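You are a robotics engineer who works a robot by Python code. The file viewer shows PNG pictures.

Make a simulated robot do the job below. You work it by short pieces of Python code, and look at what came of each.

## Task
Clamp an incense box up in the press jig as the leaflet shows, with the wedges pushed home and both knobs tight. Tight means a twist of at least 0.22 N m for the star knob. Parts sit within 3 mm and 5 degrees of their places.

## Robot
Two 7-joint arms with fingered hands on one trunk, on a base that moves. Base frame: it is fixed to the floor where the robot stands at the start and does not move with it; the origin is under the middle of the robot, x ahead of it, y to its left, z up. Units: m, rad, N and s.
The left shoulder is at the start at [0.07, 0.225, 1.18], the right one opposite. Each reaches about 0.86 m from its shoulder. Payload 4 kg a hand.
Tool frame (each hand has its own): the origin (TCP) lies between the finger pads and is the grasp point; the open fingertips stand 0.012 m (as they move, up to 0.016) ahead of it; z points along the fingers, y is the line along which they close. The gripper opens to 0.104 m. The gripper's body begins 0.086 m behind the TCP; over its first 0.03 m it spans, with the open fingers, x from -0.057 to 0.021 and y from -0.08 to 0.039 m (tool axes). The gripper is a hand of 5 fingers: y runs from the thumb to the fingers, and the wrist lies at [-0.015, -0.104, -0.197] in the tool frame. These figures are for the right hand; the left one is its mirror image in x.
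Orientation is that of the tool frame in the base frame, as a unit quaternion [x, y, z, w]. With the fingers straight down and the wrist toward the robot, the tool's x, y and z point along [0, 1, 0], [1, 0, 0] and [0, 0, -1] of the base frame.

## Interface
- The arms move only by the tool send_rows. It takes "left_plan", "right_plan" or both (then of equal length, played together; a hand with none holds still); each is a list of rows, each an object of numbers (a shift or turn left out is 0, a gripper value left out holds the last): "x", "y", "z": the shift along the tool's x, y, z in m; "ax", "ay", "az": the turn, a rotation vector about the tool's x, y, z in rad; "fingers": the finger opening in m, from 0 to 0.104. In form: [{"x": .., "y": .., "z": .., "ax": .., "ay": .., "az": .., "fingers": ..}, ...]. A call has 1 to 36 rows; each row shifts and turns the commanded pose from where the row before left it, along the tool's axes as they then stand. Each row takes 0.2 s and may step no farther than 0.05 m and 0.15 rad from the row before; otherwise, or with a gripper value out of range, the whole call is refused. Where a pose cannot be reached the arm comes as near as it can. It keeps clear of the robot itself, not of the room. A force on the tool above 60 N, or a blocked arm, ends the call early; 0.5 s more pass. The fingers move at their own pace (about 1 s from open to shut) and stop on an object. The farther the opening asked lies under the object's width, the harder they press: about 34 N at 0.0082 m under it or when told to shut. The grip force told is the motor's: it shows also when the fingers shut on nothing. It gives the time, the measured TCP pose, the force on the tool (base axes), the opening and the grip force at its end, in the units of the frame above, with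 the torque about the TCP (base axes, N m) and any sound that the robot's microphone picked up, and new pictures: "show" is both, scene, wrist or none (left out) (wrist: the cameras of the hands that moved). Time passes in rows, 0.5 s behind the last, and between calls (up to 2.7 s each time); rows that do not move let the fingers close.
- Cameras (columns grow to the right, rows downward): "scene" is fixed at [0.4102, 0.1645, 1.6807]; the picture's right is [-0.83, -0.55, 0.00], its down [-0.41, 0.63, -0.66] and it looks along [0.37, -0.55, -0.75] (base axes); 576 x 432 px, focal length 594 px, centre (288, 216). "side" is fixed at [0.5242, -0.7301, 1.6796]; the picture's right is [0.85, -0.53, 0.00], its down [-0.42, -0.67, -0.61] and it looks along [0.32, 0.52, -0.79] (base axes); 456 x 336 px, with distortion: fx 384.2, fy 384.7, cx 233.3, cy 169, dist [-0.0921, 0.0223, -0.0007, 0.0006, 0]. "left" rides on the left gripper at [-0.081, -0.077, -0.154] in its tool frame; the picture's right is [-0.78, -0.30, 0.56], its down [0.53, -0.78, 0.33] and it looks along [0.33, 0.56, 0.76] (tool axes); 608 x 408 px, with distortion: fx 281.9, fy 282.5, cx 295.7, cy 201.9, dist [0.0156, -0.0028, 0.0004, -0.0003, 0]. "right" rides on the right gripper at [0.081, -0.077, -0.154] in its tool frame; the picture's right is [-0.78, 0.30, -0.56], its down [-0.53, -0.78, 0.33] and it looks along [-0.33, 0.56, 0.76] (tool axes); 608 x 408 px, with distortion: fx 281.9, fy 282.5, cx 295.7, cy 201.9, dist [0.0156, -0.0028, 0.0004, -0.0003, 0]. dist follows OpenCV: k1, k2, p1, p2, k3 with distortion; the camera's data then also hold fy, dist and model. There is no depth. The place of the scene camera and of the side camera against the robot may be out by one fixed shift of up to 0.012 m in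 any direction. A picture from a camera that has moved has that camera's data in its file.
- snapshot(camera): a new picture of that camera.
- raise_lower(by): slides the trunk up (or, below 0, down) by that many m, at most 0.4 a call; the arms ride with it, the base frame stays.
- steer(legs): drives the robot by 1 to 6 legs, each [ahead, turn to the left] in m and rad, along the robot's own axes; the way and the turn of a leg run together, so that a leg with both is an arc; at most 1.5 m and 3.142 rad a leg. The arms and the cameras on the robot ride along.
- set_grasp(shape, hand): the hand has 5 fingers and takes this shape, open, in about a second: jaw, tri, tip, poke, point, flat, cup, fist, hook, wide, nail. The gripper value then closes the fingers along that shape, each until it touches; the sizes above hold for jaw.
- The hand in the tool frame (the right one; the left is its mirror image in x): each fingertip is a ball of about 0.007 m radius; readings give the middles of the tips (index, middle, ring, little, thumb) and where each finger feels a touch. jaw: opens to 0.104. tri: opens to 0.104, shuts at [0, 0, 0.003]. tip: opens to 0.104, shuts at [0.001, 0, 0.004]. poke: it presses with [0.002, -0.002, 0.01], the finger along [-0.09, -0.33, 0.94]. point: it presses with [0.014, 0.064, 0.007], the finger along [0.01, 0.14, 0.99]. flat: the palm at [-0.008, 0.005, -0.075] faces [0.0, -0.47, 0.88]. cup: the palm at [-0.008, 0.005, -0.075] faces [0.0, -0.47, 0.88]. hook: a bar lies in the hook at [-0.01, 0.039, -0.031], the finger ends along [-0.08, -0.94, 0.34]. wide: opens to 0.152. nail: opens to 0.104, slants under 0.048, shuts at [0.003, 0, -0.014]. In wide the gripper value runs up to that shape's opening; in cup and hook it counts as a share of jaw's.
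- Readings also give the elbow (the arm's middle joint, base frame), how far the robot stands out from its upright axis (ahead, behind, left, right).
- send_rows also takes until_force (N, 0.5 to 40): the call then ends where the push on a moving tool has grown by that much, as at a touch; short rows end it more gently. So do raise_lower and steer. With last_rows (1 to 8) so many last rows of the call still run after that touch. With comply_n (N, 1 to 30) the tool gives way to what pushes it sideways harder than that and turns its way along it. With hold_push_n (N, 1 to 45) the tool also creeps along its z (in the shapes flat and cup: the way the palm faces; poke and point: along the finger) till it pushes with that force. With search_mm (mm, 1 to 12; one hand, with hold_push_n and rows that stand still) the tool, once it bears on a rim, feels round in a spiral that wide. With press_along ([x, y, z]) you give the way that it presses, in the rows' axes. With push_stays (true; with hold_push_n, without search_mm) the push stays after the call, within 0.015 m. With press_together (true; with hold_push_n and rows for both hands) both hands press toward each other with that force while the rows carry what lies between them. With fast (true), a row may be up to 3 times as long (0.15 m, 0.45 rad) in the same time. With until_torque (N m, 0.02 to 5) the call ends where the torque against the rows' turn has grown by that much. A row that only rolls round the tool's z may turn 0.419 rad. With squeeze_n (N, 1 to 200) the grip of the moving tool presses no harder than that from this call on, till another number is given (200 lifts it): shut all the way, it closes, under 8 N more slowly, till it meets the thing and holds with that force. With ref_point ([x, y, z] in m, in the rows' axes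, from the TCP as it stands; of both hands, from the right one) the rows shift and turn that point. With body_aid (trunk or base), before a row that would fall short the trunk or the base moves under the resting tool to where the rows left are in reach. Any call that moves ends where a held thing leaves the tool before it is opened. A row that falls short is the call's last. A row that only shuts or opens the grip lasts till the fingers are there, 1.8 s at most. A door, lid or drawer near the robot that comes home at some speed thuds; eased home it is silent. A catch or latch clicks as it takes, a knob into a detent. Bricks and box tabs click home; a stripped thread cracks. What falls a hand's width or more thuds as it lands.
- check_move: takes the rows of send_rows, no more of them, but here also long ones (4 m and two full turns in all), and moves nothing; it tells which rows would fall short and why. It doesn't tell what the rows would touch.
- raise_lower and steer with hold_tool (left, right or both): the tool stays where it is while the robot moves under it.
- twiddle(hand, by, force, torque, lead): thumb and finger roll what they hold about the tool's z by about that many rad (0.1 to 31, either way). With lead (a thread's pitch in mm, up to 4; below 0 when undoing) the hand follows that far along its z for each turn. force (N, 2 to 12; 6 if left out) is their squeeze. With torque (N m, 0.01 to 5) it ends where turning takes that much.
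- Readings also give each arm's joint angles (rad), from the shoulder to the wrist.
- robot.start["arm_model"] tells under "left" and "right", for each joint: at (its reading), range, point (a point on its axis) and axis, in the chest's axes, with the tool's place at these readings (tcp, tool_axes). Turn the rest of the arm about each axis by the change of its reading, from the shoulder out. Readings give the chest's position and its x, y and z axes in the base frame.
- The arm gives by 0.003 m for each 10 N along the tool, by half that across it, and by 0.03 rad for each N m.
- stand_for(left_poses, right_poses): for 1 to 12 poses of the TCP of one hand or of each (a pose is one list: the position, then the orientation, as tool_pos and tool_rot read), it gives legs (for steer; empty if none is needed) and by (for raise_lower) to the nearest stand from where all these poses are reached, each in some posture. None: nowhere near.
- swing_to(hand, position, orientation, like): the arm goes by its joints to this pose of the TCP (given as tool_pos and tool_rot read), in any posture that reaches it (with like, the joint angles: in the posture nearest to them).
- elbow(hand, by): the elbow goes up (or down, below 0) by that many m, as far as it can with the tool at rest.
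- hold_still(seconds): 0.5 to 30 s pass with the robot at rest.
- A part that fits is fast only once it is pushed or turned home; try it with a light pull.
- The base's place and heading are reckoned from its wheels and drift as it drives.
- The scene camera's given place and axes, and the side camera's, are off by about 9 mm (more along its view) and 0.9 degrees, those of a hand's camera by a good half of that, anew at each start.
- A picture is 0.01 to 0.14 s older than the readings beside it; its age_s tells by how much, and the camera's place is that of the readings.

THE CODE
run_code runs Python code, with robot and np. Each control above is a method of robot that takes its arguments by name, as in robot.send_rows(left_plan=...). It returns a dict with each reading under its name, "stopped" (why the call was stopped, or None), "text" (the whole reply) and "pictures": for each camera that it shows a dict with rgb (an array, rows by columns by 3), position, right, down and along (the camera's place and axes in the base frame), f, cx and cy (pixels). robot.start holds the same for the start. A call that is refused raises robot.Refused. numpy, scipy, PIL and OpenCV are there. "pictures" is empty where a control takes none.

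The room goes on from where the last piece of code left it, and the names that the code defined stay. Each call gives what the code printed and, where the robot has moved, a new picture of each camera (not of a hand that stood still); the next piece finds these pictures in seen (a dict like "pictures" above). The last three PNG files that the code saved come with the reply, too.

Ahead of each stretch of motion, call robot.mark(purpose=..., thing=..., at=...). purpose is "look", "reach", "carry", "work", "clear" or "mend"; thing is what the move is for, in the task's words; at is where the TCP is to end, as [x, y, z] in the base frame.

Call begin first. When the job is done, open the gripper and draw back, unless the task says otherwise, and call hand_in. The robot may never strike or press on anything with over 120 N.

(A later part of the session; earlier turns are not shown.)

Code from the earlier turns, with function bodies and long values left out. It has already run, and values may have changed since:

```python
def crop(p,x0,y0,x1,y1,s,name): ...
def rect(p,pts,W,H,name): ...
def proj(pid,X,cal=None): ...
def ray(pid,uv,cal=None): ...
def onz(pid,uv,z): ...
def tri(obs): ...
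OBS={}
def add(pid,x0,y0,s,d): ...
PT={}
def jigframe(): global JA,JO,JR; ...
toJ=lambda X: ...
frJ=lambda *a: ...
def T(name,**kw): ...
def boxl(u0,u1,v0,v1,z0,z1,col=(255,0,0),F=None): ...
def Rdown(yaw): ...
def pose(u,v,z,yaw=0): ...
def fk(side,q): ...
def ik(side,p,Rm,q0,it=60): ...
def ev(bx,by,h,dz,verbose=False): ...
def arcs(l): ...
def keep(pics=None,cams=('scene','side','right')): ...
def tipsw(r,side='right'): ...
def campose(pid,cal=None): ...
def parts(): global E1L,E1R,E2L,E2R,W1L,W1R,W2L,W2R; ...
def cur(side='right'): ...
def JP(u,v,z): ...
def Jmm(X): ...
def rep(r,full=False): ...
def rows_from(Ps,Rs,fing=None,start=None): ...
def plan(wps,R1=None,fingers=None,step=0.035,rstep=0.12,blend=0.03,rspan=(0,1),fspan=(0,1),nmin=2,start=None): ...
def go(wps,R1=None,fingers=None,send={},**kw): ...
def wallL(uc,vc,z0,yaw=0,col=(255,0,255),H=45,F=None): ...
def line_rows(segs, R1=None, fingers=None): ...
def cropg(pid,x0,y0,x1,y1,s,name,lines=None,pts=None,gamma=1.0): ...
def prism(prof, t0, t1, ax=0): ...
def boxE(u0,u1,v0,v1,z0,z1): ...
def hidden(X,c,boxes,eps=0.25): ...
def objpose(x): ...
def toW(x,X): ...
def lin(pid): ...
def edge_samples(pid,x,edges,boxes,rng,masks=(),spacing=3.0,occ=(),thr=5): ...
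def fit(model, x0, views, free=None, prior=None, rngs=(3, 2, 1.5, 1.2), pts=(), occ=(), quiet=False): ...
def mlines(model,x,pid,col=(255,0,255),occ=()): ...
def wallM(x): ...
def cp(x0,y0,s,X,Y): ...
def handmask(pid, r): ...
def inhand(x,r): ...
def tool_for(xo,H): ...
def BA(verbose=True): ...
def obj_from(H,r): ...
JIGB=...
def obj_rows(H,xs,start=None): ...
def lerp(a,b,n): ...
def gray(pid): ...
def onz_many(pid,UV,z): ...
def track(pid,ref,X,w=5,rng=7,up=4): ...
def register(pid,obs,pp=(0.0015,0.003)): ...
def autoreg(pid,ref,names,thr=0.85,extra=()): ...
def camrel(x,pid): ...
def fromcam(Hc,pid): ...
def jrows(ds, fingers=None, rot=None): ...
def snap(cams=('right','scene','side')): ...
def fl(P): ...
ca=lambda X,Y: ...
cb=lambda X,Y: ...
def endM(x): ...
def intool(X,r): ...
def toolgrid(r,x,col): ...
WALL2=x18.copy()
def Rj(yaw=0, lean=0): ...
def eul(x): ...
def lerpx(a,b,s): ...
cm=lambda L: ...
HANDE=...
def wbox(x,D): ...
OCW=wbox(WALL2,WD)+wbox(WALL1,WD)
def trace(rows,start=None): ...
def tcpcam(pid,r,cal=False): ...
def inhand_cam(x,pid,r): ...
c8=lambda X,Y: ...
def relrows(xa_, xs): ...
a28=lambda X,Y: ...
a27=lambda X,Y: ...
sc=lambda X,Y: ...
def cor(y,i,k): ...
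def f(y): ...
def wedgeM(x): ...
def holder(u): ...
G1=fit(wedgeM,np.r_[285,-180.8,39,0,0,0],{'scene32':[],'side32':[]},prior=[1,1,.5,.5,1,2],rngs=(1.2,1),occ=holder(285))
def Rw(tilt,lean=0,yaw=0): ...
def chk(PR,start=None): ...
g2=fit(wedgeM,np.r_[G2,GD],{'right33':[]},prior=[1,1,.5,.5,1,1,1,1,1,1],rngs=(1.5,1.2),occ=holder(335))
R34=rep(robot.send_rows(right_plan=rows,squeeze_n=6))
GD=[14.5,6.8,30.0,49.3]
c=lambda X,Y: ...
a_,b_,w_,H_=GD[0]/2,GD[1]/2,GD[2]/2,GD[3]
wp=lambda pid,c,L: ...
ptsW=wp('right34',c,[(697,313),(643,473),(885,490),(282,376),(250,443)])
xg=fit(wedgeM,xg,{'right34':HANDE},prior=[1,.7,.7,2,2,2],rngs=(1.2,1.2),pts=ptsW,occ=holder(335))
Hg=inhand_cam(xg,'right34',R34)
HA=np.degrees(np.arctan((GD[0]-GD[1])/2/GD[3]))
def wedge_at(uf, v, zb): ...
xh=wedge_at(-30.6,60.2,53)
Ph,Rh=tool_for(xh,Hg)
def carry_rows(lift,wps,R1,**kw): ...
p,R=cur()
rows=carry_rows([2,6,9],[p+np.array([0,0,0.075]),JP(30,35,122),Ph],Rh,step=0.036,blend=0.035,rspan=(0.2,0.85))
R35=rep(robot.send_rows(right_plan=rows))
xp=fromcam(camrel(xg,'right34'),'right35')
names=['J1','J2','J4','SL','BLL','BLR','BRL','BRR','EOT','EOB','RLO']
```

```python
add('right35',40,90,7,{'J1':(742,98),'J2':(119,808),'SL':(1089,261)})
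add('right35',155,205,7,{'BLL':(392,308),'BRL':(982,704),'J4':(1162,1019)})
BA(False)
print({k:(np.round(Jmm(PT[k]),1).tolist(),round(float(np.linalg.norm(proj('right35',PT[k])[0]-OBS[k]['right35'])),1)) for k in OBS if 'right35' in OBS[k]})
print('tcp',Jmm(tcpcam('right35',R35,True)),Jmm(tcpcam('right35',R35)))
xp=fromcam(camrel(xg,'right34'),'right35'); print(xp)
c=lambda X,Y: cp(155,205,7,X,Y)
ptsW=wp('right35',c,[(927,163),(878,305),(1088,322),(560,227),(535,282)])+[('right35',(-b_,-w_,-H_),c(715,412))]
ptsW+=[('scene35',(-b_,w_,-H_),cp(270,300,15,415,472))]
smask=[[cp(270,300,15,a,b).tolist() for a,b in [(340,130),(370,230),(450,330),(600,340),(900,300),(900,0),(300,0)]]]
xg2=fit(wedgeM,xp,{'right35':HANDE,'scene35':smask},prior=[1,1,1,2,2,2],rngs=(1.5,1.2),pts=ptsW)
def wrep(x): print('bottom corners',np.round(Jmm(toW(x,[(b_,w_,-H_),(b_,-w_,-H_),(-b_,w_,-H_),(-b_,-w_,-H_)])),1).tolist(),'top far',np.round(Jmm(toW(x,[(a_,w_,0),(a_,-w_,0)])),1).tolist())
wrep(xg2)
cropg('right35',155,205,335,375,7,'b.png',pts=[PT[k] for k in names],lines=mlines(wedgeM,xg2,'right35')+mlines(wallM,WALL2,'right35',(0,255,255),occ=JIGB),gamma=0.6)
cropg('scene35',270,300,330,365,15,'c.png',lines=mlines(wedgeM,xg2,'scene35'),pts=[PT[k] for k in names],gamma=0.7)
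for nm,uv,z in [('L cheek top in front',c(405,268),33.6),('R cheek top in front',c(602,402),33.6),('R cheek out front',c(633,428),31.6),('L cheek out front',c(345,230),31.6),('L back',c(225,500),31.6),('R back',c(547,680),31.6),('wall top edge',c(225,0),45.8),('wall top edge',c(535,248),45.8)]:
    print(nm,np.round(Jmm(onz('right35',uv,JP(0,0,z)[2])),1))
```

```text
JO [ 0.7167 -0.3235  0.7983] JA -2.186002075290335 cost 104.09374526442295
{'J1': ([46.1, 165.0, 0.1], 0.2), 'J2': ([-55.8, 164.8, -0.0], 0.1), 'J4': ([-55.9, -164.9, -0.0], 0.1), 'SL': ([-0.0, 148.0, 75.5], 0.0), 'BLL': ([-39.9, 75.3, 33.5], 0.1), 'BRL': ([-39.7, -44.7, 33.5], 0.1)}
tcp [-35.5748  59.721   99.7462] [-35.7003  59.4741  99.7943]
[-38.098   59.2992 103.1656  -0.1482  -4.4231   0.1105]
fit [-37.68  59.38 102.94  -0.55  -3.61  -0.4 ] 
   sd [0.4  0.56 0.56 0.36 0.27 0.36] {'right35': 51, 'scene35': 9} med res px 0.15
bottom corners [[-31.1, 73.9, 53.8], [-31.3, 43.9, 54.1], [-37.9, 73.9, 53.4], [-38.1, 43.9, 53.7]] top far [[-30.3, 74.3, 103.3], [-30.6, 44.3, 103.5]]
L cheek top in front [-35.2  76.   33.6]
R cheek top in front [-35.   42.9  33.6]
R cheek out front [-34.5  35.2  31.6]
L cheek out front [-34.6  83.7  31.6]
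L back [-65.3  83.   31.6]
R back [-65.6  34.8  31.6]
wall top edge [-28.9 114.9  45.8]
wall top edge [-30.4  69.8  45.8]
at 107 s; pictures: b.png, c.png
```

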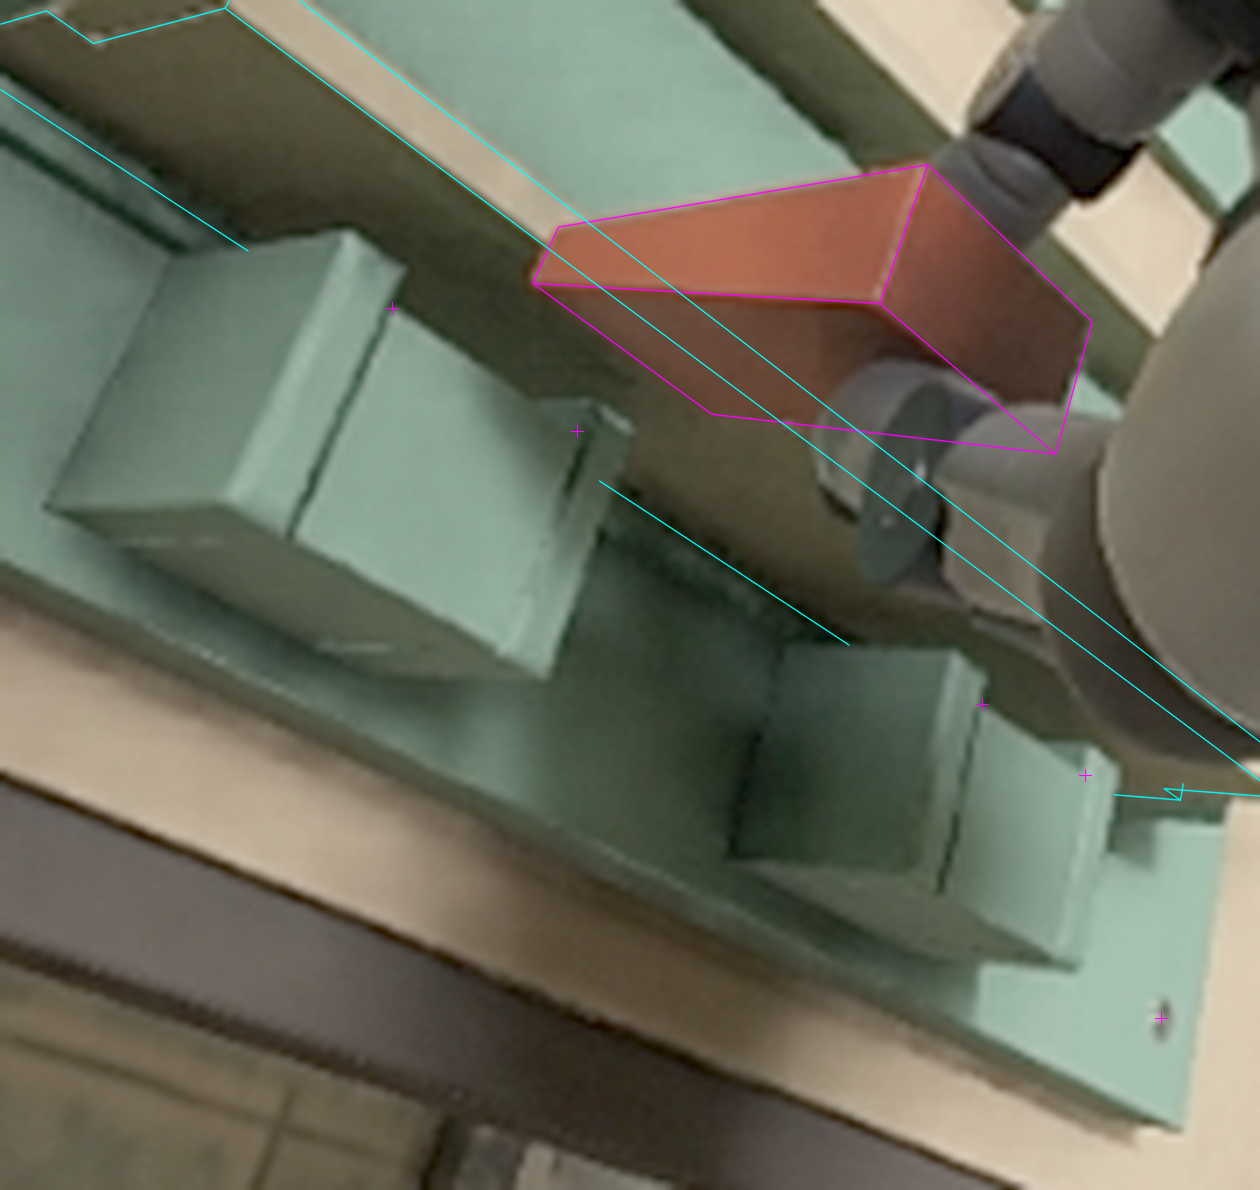

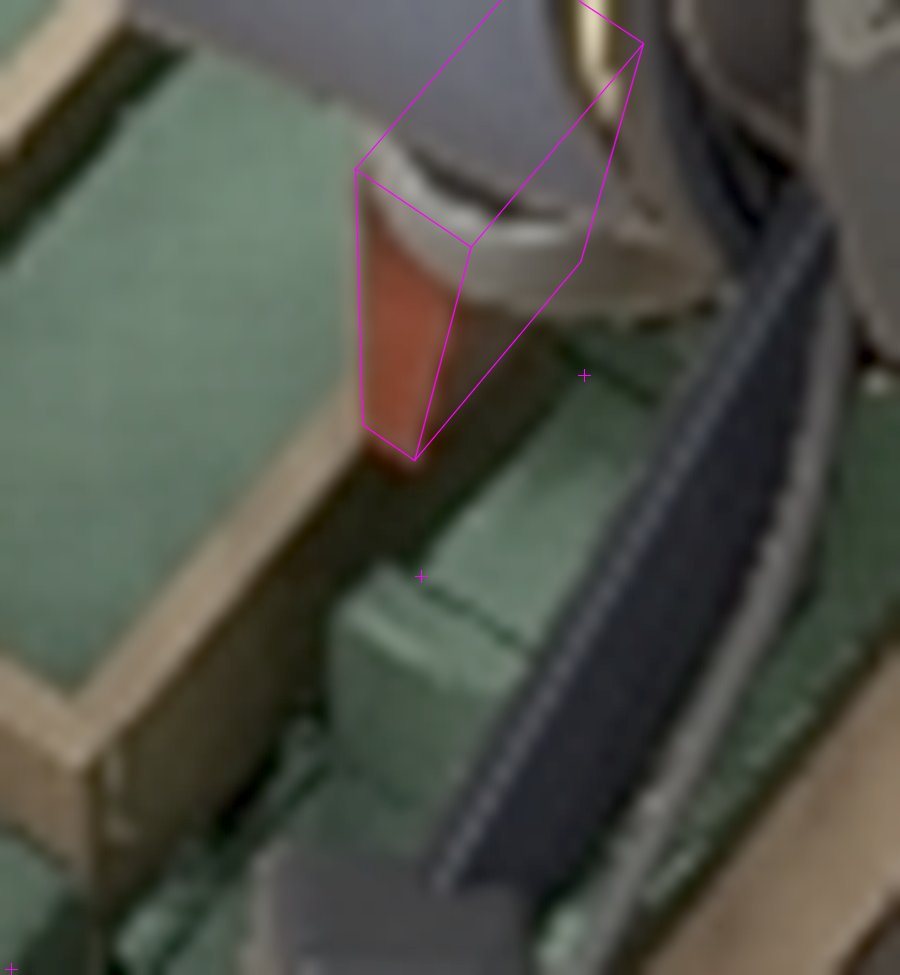

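```python
xt=wedge_at(-30.3,59.9,37.0)
xs=[]
for s_,z in [(0.6,100.5),(1,96.5),(1,92),(1,88.5),(1,xt[2])]:
    q=lerpx(xg2,xt,s_); q[2]=z; xs.append(q)
R36=rep(robot.send_rows(right_plan=relrows(xg2,xs),until_force=3))
```

```text
t 108.7 stopped: None | TCP(J) [-36.2  63.3  81.8] rot(J)deg [-20.22  -4.05  -2.4 ] F(J) [ 0.2 -0.6  0. ] T [0.029 0.021 0.01 ] open 0.011 gripF 6.0
    right_fingertips: [[0.001, 0.009, 0.0044], [-0.0092, -0.0014, -0.0591], [-0.0255, -0.0056, -0.0653], [-0.0372, -0.0058, -0.0706], [0.0003, -0.0148, 0.0026]]
    right_touch: [[0.0004, 0.0051, 0.0033], -, -, -, [0.0, -0.0092, 0.0023]]
    right_joint angles: [0.737, 1.054, -1.81, 2.414, -0.07, -1.834, 1.745]
    right_elbow: [0.6249, -0.4913, 1.1554]
    right joints allow a turn about the tool's z of: [0.175, -5.236]
    trunk travel left (down, up): [-0.786, 0.154]
at 109 s; pictures: scene, right, side
```

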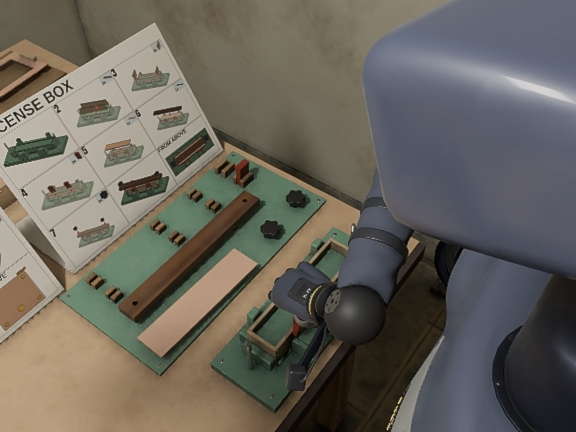

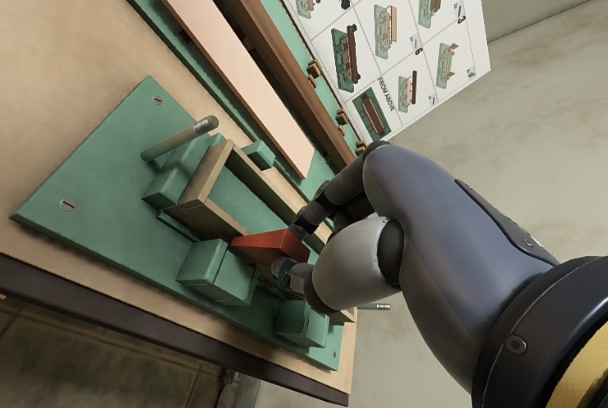

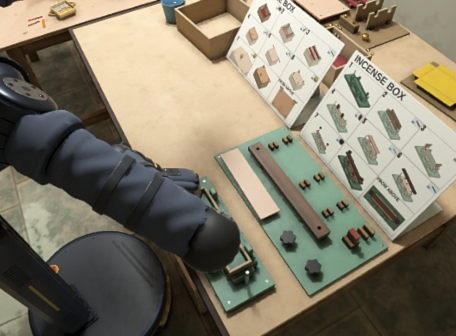

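```python
n=keep()
autoreg('right36','right35',['J1','J2','J4','SL','BLL','BLR','BRL','BRR','EOT','EOB','RLO'],thr=0.85)
xp=fromcam(camrel(xg2,'right35'),'right36'); print(xp); wrep(xp)
cropg('right36',170,215,320,325,8,'a.png',pts=[PT[k] for k in names],lines=mlines(wedgeM,xp,'right36'),gamma=0.6)
cropg('right36',195,220,275,285,15,'b.png',gamma=0.6)
cropg('scene36',270,300,330,365,15,'c.png',lines=mlines(wedgeM,xp,'scene36'),pts=[PT[k] for k in names],gamma=0.7)
```

```text
kept ['scene36', 'side36', 'right36']
[('J1', 0.9), ('J2', 0.98), ('J4', 0.92), ('SL', 0.99), ('BLL', 0.98), ('BRL', 0.9), ('BRR', 0.98), ('EOT', 0.99), ('EOB', 0.98), ('RLO', 0.98)]
reg right36 shift(J,mm) [-1.4 -0.6  1.1] rot mrad [-0.5 -0.9 -0.3] res [0.1 0.1 0.2 0.2 0.2 0.1 0.1 0.1 0.1 0.1]
[-36.7146  60.4207  85.6198  -0.0909  -4.1862  -0.3775]
bottom corners [[-29.6, 75.3, 36.7], [-29.8, 45.3, 36.7], [-36.4, 75.4, 36.2], [-36.6, 45.4, 36.2]] top far [[-29.4, 75.4, 86.1], [-29.6, 45.4, 86.2]]
at 109 s; pictures: a.png, b.png, c.png
```

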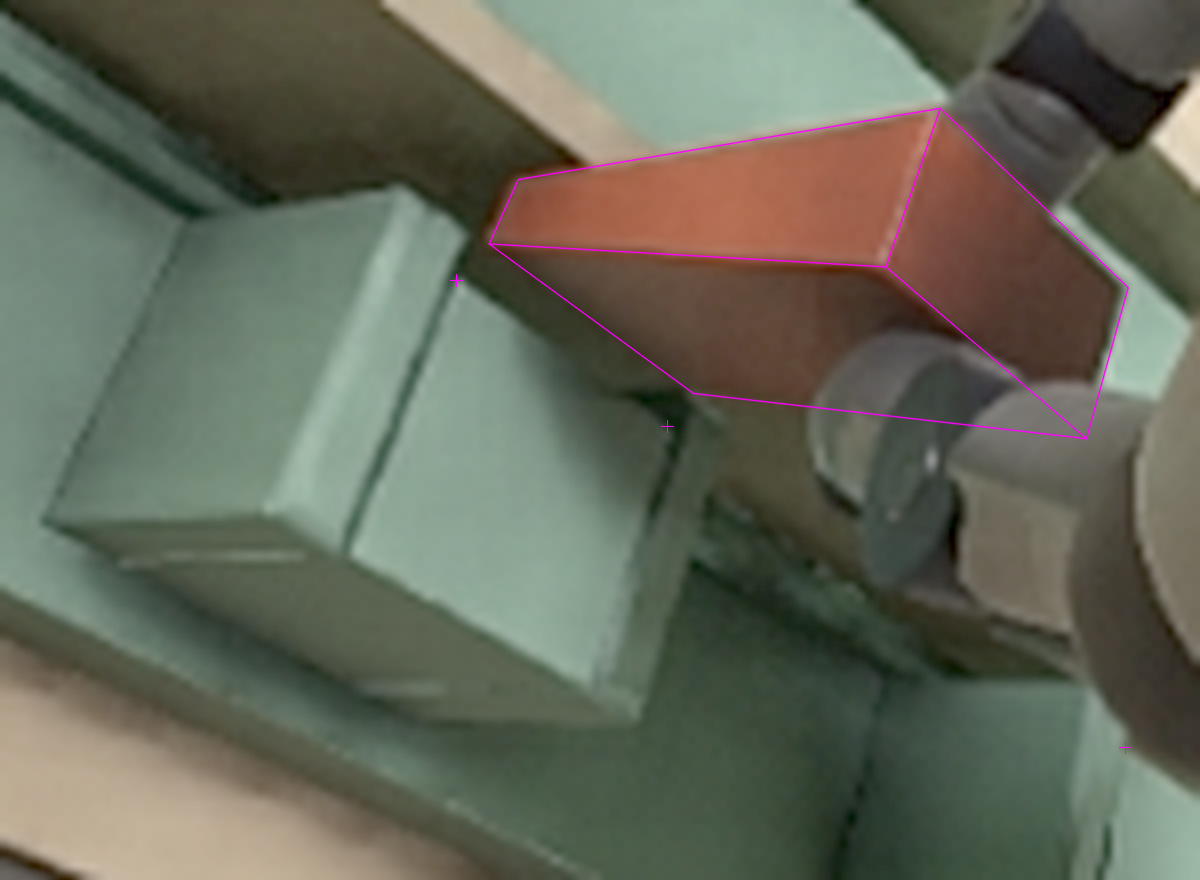

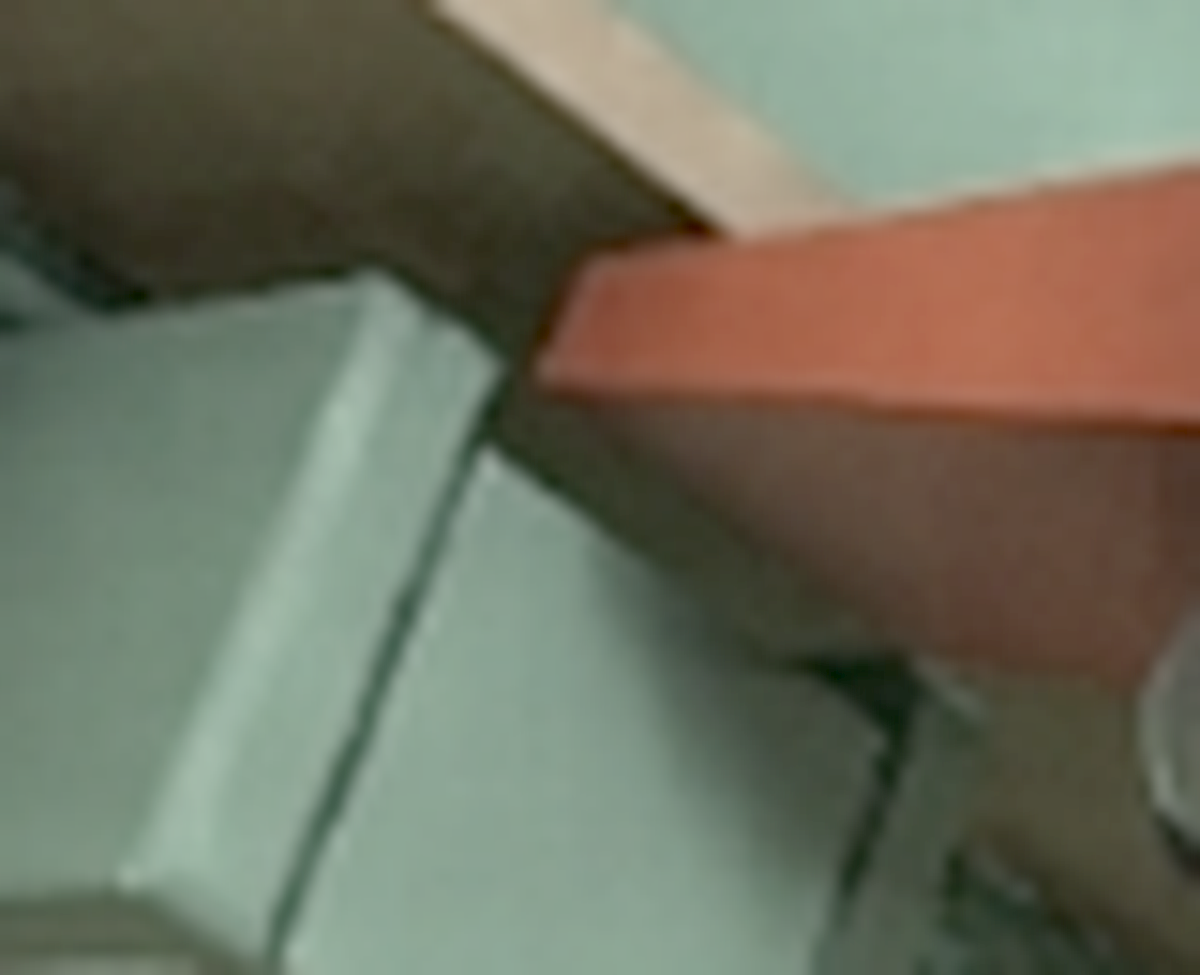

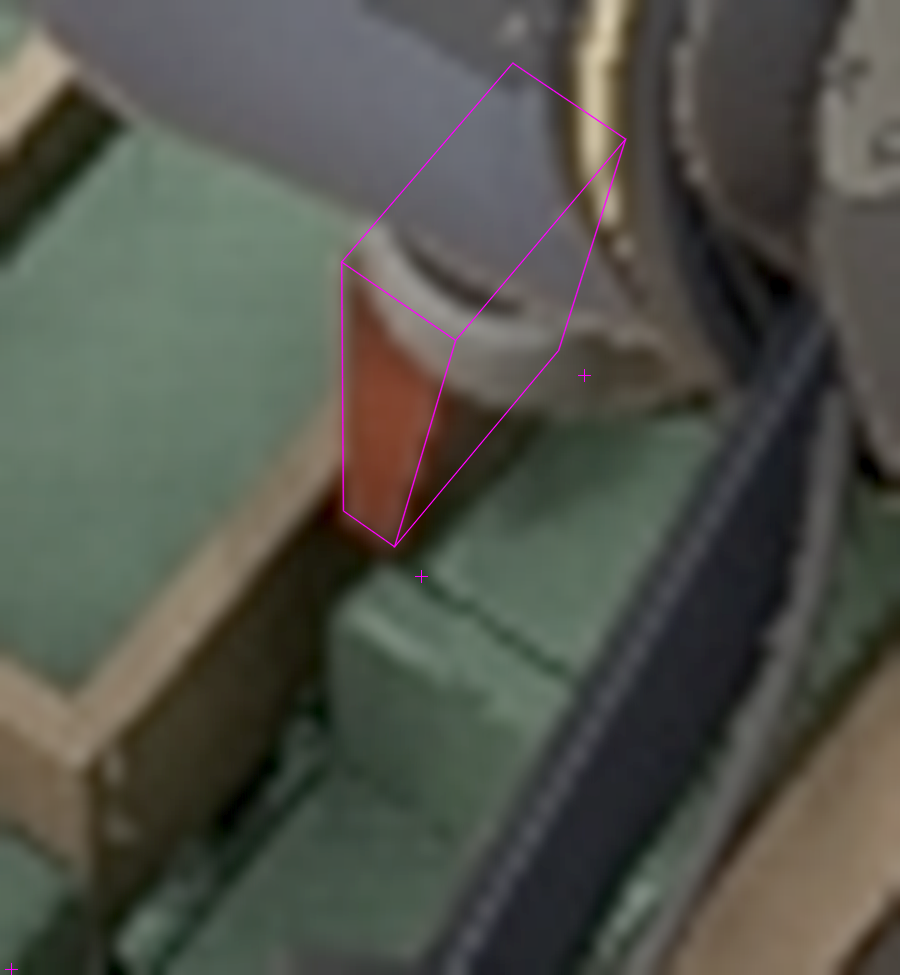

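```python
ds=[(0,-0.5,-1.5),(0,0,-1.5),(0,0,-2),(0,0,-2.5),(0,0,-3),(0,0,-3),(0,0,-3),(0,0,-3),(0,0,-2.5),(0,0,-2)]
print(np.sum(ds,0))
R37=rep(robot.send_rows(right_plan=jrows(ds),until_force=2.5))
```

```text
[  0.   -0.5 -24. ]
t 111.2 stopped: None | TCP(J) [-35.2  61.6  58.4] rot(J)deg [-20.29  -4.14  -2.4 ] F(J) [ 0.7 -0.9  0.6] T [ 0.02   0.011 -0.01 ] open 0.011 gripF 6.3
    right_fingertips: [[0.001, 0.009, 0.0044], [-0.0092, -0.0014, -0.0591], [-0.0255, -0.0056, -0.0653], [-0.0372, -0.0058, -0.0706], [0.0003, -0.0148, 0.0026]]
    right_touch: [[0.0009, 0.0052, 0.0039], -, -, -, [-0.0004, -0.0095, 0.002]]
    right_joint angles: [0.7, 1.031, -1.82, 2.342, -0.103, -1.794, 1.77]
    right_elbow: [0.6197, -0.4851, 1.1463]
    right joints allow a turn about the tool's z of: [0.175, -5.236]
    trunk travel left (down, up): [-0.786, 0.154]
at 111 s; pictures: scene, right, side
```

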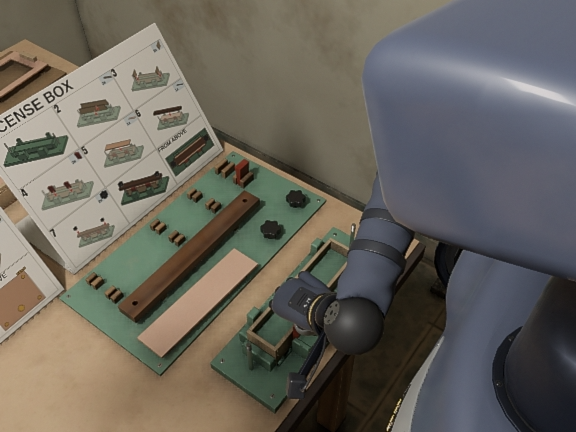

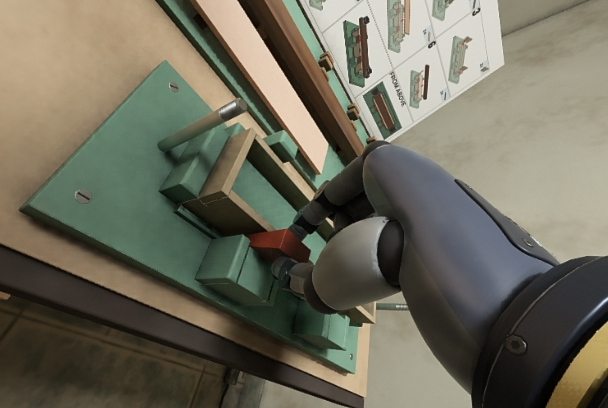

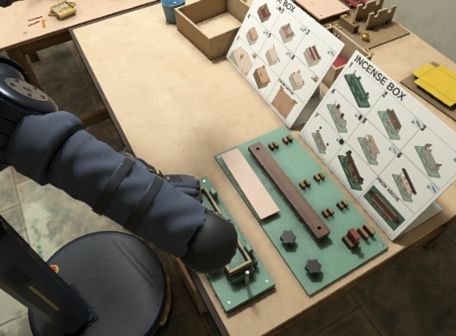

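```python
n=keep()
autoreg('right37','right36',['J1','J2','J4','SL','BLL','BLR','BRL','BRR','EOT','EOB','RLO'],thr=0.85)
xp=fromcam(camrel(xg2,'right35'),'right37'); print(xp); wrep(xp)
cropg('right37',190,205,330,315,9,'a.png',lines=mlines(wedgeM,xp,'right37'),gamma=0.6)
cropg('right37',190,205,330,315,9,'b.png',gamma=0.6)
G1n=fit(wedgeM,G1,{'scene37':[],'side37':[]},prior=[1,1,.5,.5,1,2],rngs=(1.2,1),occ=holder(285))
```

```text
kept ['scene37', 'side37', 'right37']
[('J1', 0.91), ('J2', 0.98), ('BLL', 0.93), ('BRR', 0.99), ('EOT', 0.99), ('EOB', 0.99), ('RLO', 0.96)]
reg right37 shift(J,mm) [0.2 0.7 0.9] rot mrad [-0.3 -1.1 -1.2] res [0.2 0.4 0.4 0.1 0.3 0.1 0.3]
[-36.4867  59.5047  61.7614  -0.0902  -4.2919  -0.4367]
bottom corners [[-29.3, 74.4, 12.8], [-29.5, 44.4, 12.9], [-36.1, 74.4, 12.3], [-36.3, 44.4, 12.4]] top far [[-29.1, 74.4, 62.3], [-29.4, 44.5, 62.3]]
fit [ 285.31 -180.01   38.76   -0.08   -1.18    1.09] 
   sd [0.37 0.43 0.49 0.49 0.9  1.21] {'scene37': 18, 'side37': 10} med res px 0.14
at 111 s; pictures: a.png, b.png
```

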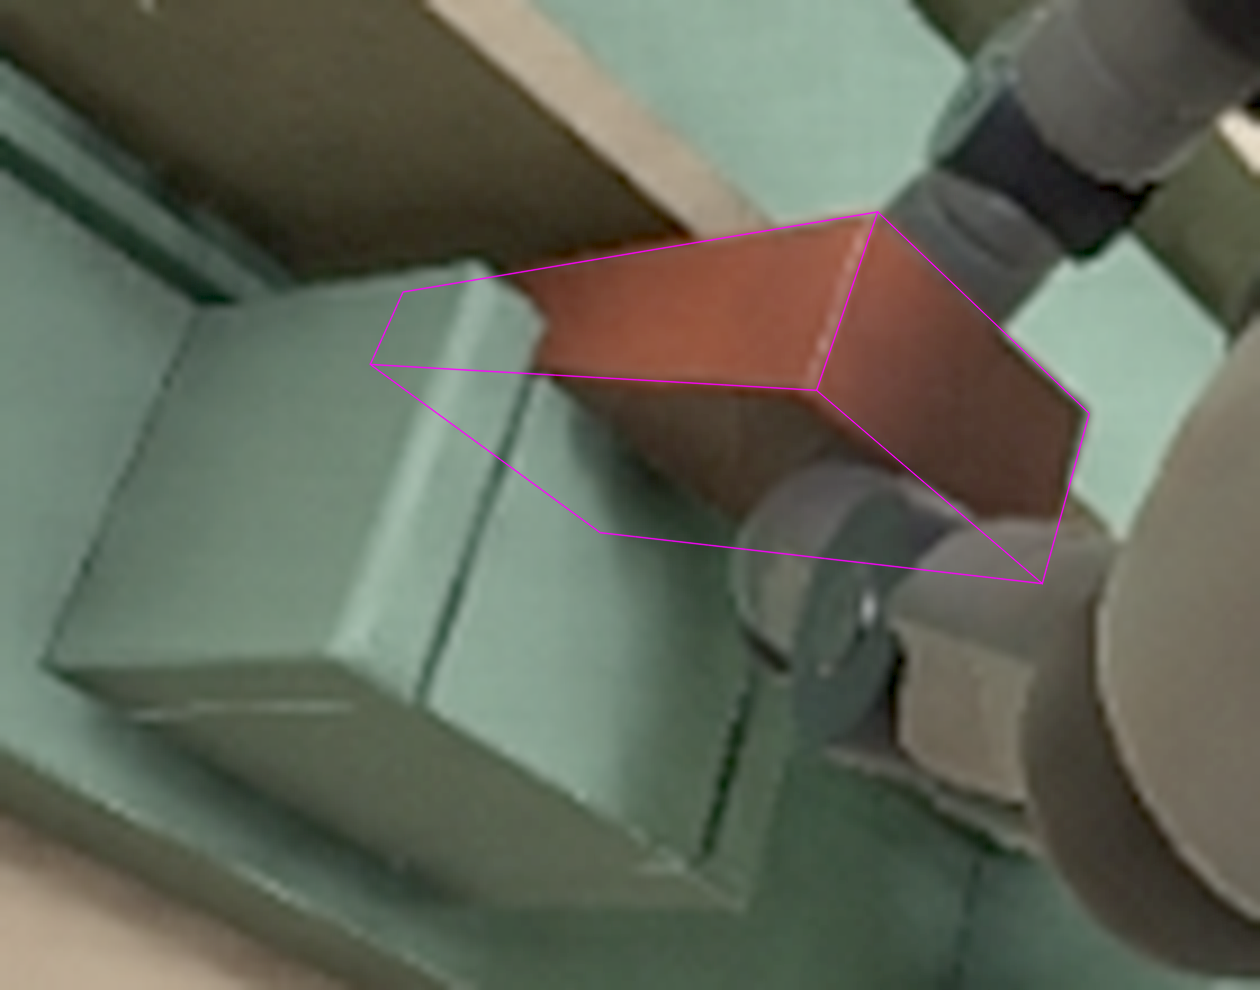

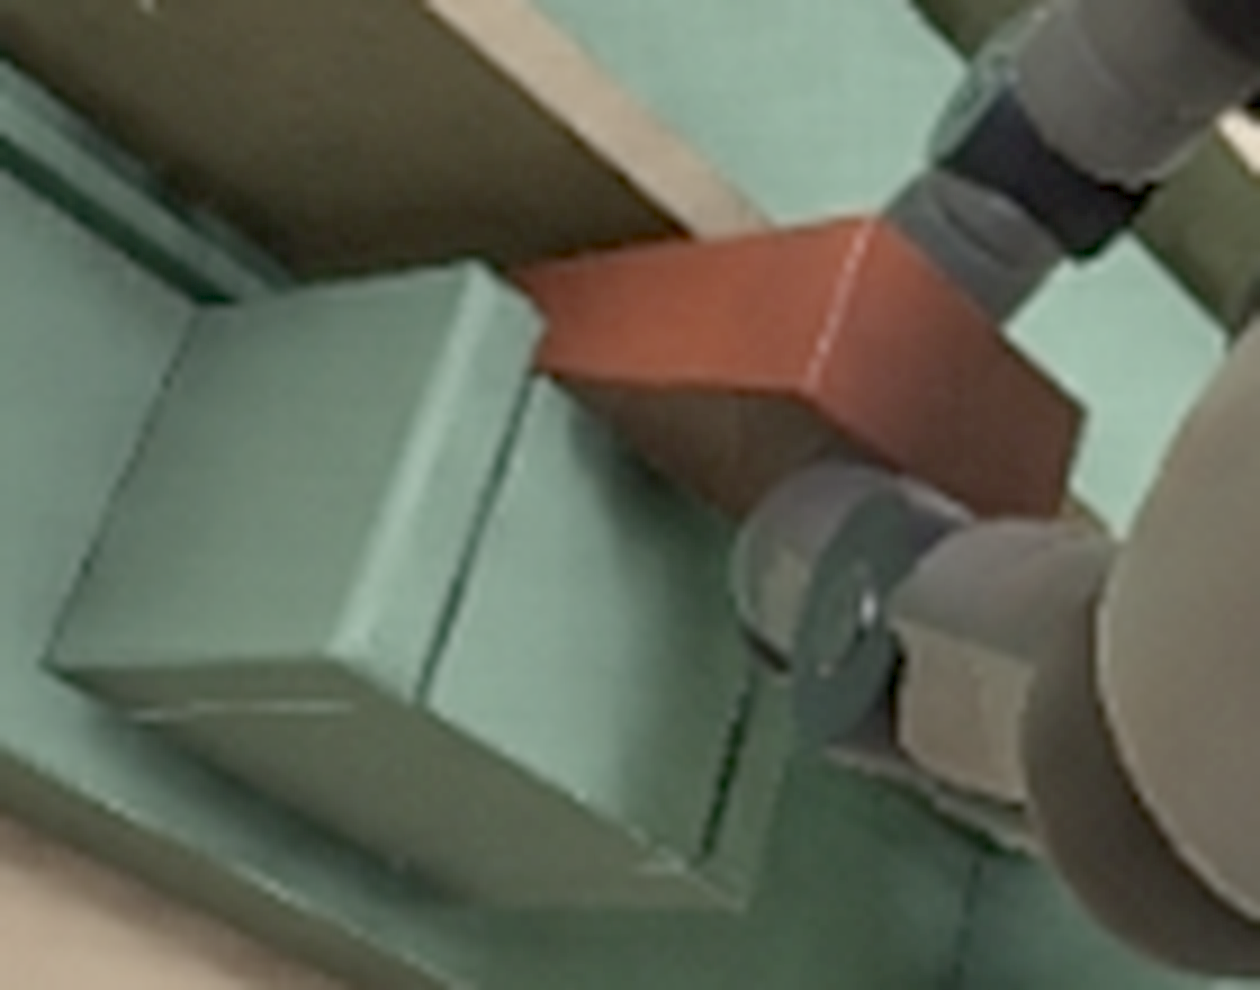

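```python
p,R=cur()
robot.mark(purpose='clear',thing='first wedge',at=[float(v) for v in p+[0,0,0.025]])
rows=[{'fingers':0.028},{}]+jrows([(-1,0,4),(0,0,10),(2,-1,11)])
R38=rep(robot.send_rows(right_plan=rows,show='wrist'))
n=keep(R38['pictures'])
Rg=Rw(3,20); Pg=JP(285.0,-180.0,35.5); Ph=Pg+[0,0,0.026]
robot.mark(purpose='reach',thing='second wedge',at=[float(v) for v in Pg])
R39=go([JP(10,25,95),JP(235,-150,85),Ph],Rg,fingers=0.029,step=0.04,blend=0.04)
cropg('right38',150,190,330,330,7,'b.png',gamma=0.6)
```

```text
t 113.5 stopped: None | TCP(J) [-33.2  59.2  82.7] rot(J)deg [-20.29  -4.14  -2.4 ] F(J) [-0.1 -0.8  0.3] T [0.01 0.01 0.  ] open 0.0281 gripF 0.2
    right_fingertips: [[0.0, 0.0211, 0.0036], [-0.0084, -0.0037, -0.0469], [-0.0251, -0.0072, -0.0561], [-0.0369, -0.0083, -0.0614], [-0.0002, -0.022, 0.003]]
    right_joint angles: [0.723, 1.07, -1.791, 2.417, -0.073, -1.826, 1.735]
    right_elbow: [0.618, -0.4921, 1.1572]
    right joints allow a turn about the tool's z of: [0.175, -5.236]
    trunk travel left (down, up): [-0.786, 0.154]
kept ['right38']
t 116.8 stopped: None | TCP(J) [ 285.9 -179.5   62.6] rot(J)deg [-19.9   -3.23  -0.44] F(J) [ 0.4 -0.3  0.5] T [0.01 0.01 0.02] open 0.0281 gripF 0.1
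    right_fingertips: [[0.0, 0.0211, 0.0036], [-0.0084, -0.0037, -0.0469], [-0.0251, -0.0072, -0.0561], [-0.0369, -0.0083, -0.0614], [-0.0002, -0.022, 0.003]]
    right_joint angles: [1.051, 1.192, -1.662, 1.243, 0.562, -0.578, 0.983]
    right_elbow: [0.6309, -0.5117, 1.2209]
    right joints allow a turn about the tool's z of: [1.745, -0.175]
    trunk travel left (down, up): [-0.786, 0.154]
at 117 s; pictures: scene, right, side, b.png
```

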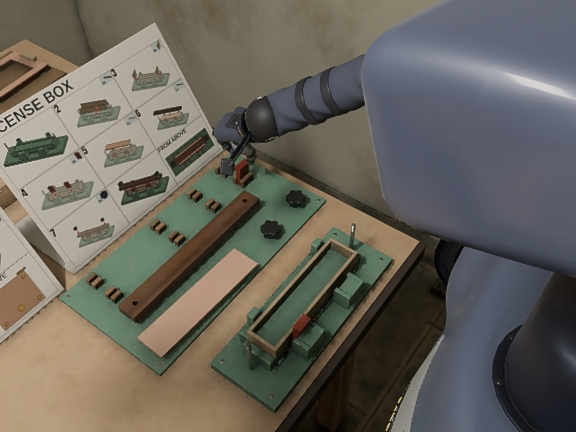

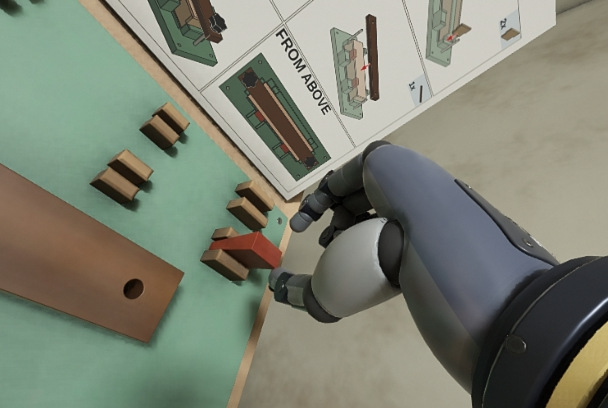

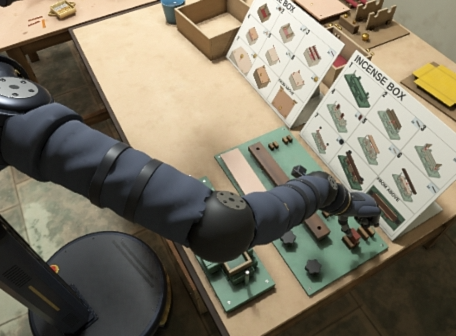

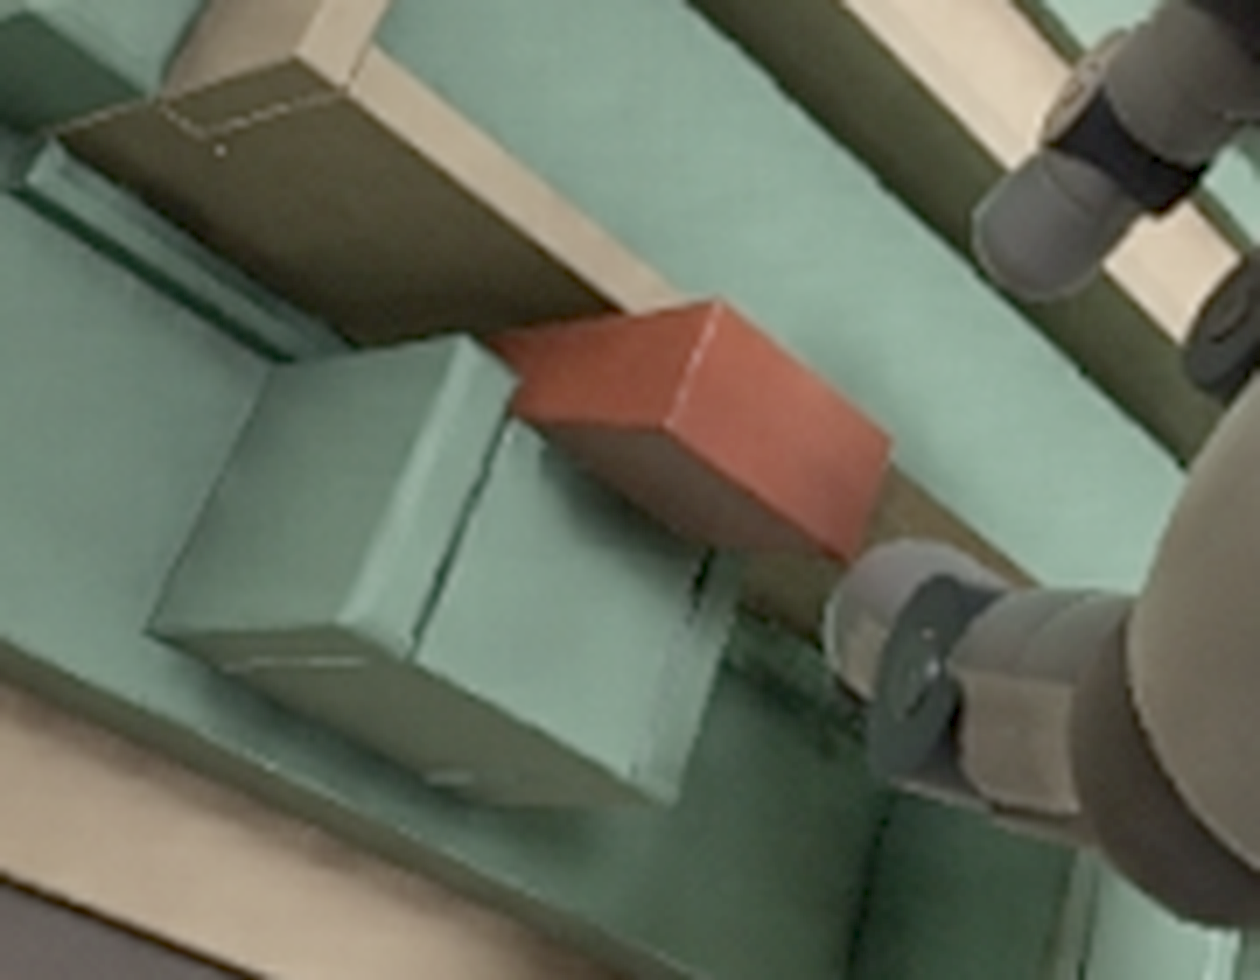

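```python
n=keep(); print(n)
autoreg('right38','right36',['J1','J2','J4','SL','BLL','BRL','BRR','EOT','EOB','RLO'],thr=0.85)
c=lambda X,Y: cp(150,190,7,X,Y)
ptsW=wp('right38',c,[(718,298),(667,428),(892,443),None,None])+[('right38',(-a_,-w_,0),c(848,560))]
WG1=fit(wedgeM,wedge_at(-29.2,60,9),{},prior=[1,1,4,1,1,1],rngs=(0,),pts=ptsW)
BLK=[(-66,-40,36,84,0,33.6),(-66,-35,36,44.5,0,33.6),(-66,-35,75.8,84,0,33.6),(-66,-40,-84,-36,0,33.6),(-66,-35,-44,-36,0,33.6),(-66,-35,-84,-75.3,0,33.6)]
WG1=fit(wedgeM,WG1,{'right38':[],'scene39':[]},prior=[1,1,2,1,1,1],rngs=(1.2,1.2),pts=ptsW,occ=BLK+OCW); wrep(WG1)
g2=fit(wedgeM,G1n,{'right39':[]},prior=[1,1,.5,.5,1,1],rngs=(2,1.5,1.2),occ=holder(285))
cropg('right39',180,200,320,310,8,'a.png',lines=mlines(wedgeM,g2,'right39',occ=holder(285)),gamma=0.8)
tc=Jmm(tcpcam('right39',R39)); print(tc,Jmm(cur()[0]))
d=np.array([g2[0]+0.3,g2[1]+0.4,g2[2]-3.3])-tc; print(d)
assert abs(d[0])<3 and abs(d[1])<3 and abs(d[2]+26)<3
rows=jrows([d*0.25+[d[0]*0.5,d[1]*0.5,0],[d[0]*0.25,d[1]*0.25,d[2]*0.35],[0,0,d[2]*0.27],[0,0,d[2]*0.13]])+[{'fingers':0.0}]
R40=rep(robot.send_rows(right_plan=rows,squeeze_n=6))
```

```text
kept ['scene39', 'side39', 'right39']
39
[('J1', 0.95), ('J2', 0.99), ('J4', 0.97), ('SL', 0.98), ('BLL', 0.95), ('EOT', 1.0), ('EOB', 0.99), ('RLO', 0.97)]
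reg right38 shift(J,mm) [-0.3  0.4  1. ] rot mrad [-1.1  0.  -0. ] res [0.1 0.1 0.1 0.  0.4 0.1 0.  0.2]
fit [-35.75  59.8   57.35   0.41  -4.34  -0.01] 
   sd [0.49 0.75 0.82 0.65 0.85 0.5 ] {} med res px 0.11
fit [-35.99  60.32  57.98  -0.2   -4.18   0.29] 
   sd [0.35 0.53 0.59 0.56 0.57 0.41] {'right38': 41, 'scene39': 13} med res px 0.14
bottom corners [[-29.1, 75.2, 9.0], [-28.9, 45.2, 9.1], [-35.9, 75.1, 8.5], [-35.7, 45.1, 8.6]] top far [[-28.8, 75.4, 58.5], [-28.7, 45.4, 58.6]]
fit [ 285.07 -181.9    38.9    -0.47   -0.23    0.25] 
   sd [0.26 0.41 0.43 0.43 0.39 0.33] {'right39': 58} med res px 0.13
[ 285.4556 -181.2901   62.8006] [ 285.8661 -179.4542   62.5781]
[ -0.0884  -0.2106 -27.2027]
t 119.5 stopped: None | TCP(J) [ 284.1 -179.    33.6] rot(J)deg [-19.98  -3.31  -0.44] F(J) [-0.6  0.4 -0.3] T [0.019 0.021 0.   ] open 0.0096 gripF 6.5
    right_fingertips: [[0.0009, 0.0103, 0.0034], [-0.0084, -0.0037, -0.0519], [-0.0248, -0.0066, -0.0605], [-0.0355, -0.0082, -0.065], [0.0005, -0.0142, 0.0035]]
    right_touch: [[0.0015, 0.0041, 0.0035], -, -, -, [0.0005, -0.0094, 0.0018]]
    right_joint angles: [0.988, 1.138, -1.649, 1.162, 0.508, -0.534, 1.044]
    right_elbow: [0.6392, -0.5018, 1.2066]
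    right joints allow a turn about the tool's z of: [1.745, -0.175]
    trunk travel left (down, up): [-0.786, 0.154]
at 119 s; pictures: scene, right, side, a.png
```

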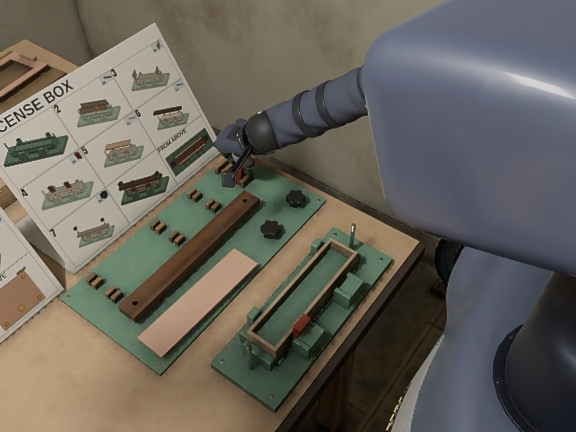

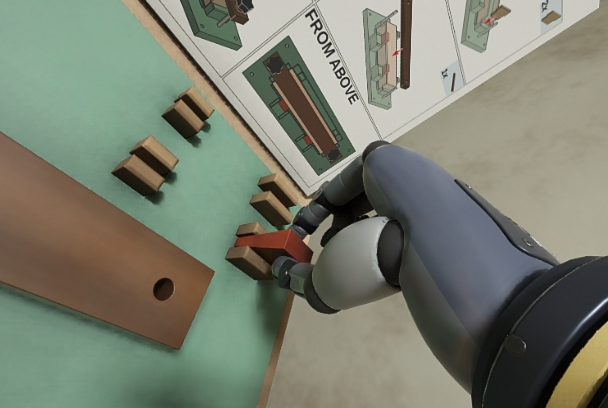

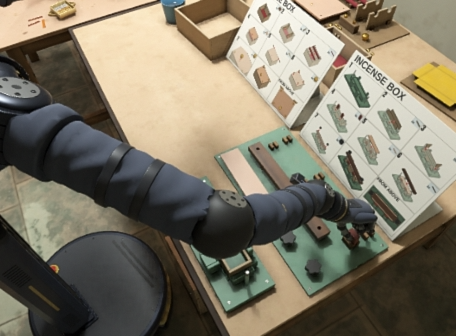

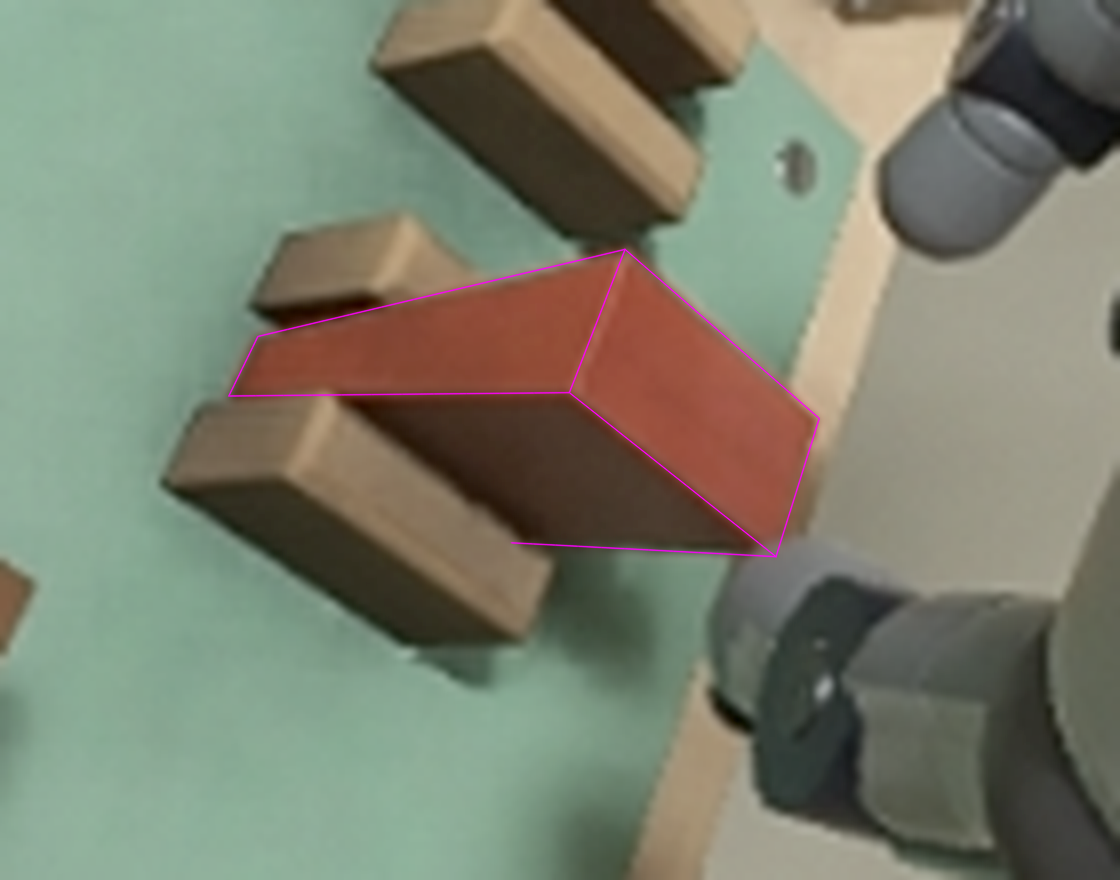

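```python
n=keep()
xp=fromcam(camrel(xg,'right34'),'right40')
xg=fit(wedgeM,xp,{'right40':HANDE},prior=[1,1,.7,2,3,2],rngs=(2.5,2,1.5,1.2),occ=holder(285))
cropg('right40',200,190,340,300,8,'a.png',lines=mlines(wedgeM,xg,'right40',occ=holder(285)),gamma=0.8)
Hg=inhand_cam(xg,'right40',R40); print(Hg[0]*1000)
xh=wedge_at(-30.6,-59.7,52)
Ph,Rh=tool_for(xh,Hg); print(Jmm(Ph),np.degrees((Rh*cur()[1].inv()).as_rotvec()@JR))
p,R=cur()
rows=carry_rows([2,6,9],[p+np.array([0,0,0.068]),JP(45,-62,122),Ph],Rh,step=0.036,blend=0.035,rspan=(0.2,0.85))
print(len(rows),robot.check_move(right_plan=rows+jrows([(0,0,-40)]))['text'][:100])
for p_,R_ in trace(rows): print(np.round(Jmm(p_)),end='; ')
```

```text
kept ['scene40', 'side40', 'right40']
fit [ 282.25 -180.07   38.71    1.34   -2.31    0.27] 
   sd [0.94 1.09 1.16 0.58 0.55 0.88] {'right40': 38} med res px 0.18
[-3.1035 -1.9936 -4.4439]
[-35.3387 -58.4274  96.2465] [-1.3237 -2.1574 -0.3194]
18 every row is in reach
right fingertips at the last pose, as now bent (base frame): [[0.691, -0.382, 
[ 284. -179.   36.]; [ 284. -179.   42.]; [ 284. -179.   51.]; [ 284. -179.   65.]; [ 282. -178.   83.]; [ 267. -171.  101.]; [ 238. -157.  106.]; [ 207. -141.  108.]; [ 176. -126.  111.]; [ 145. -111.  113.]; [114. -96. 116.]; [ 83. -81. 119.]; [ 51. -67. 119.]; [ 20. -61. 114.]; [ -4. -60. 106.]; [-22. -59. 101.]; [-32. -59.  97.]; [-35. -58.  96.];
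at 119 s; pictures: scene, side, a.png
```

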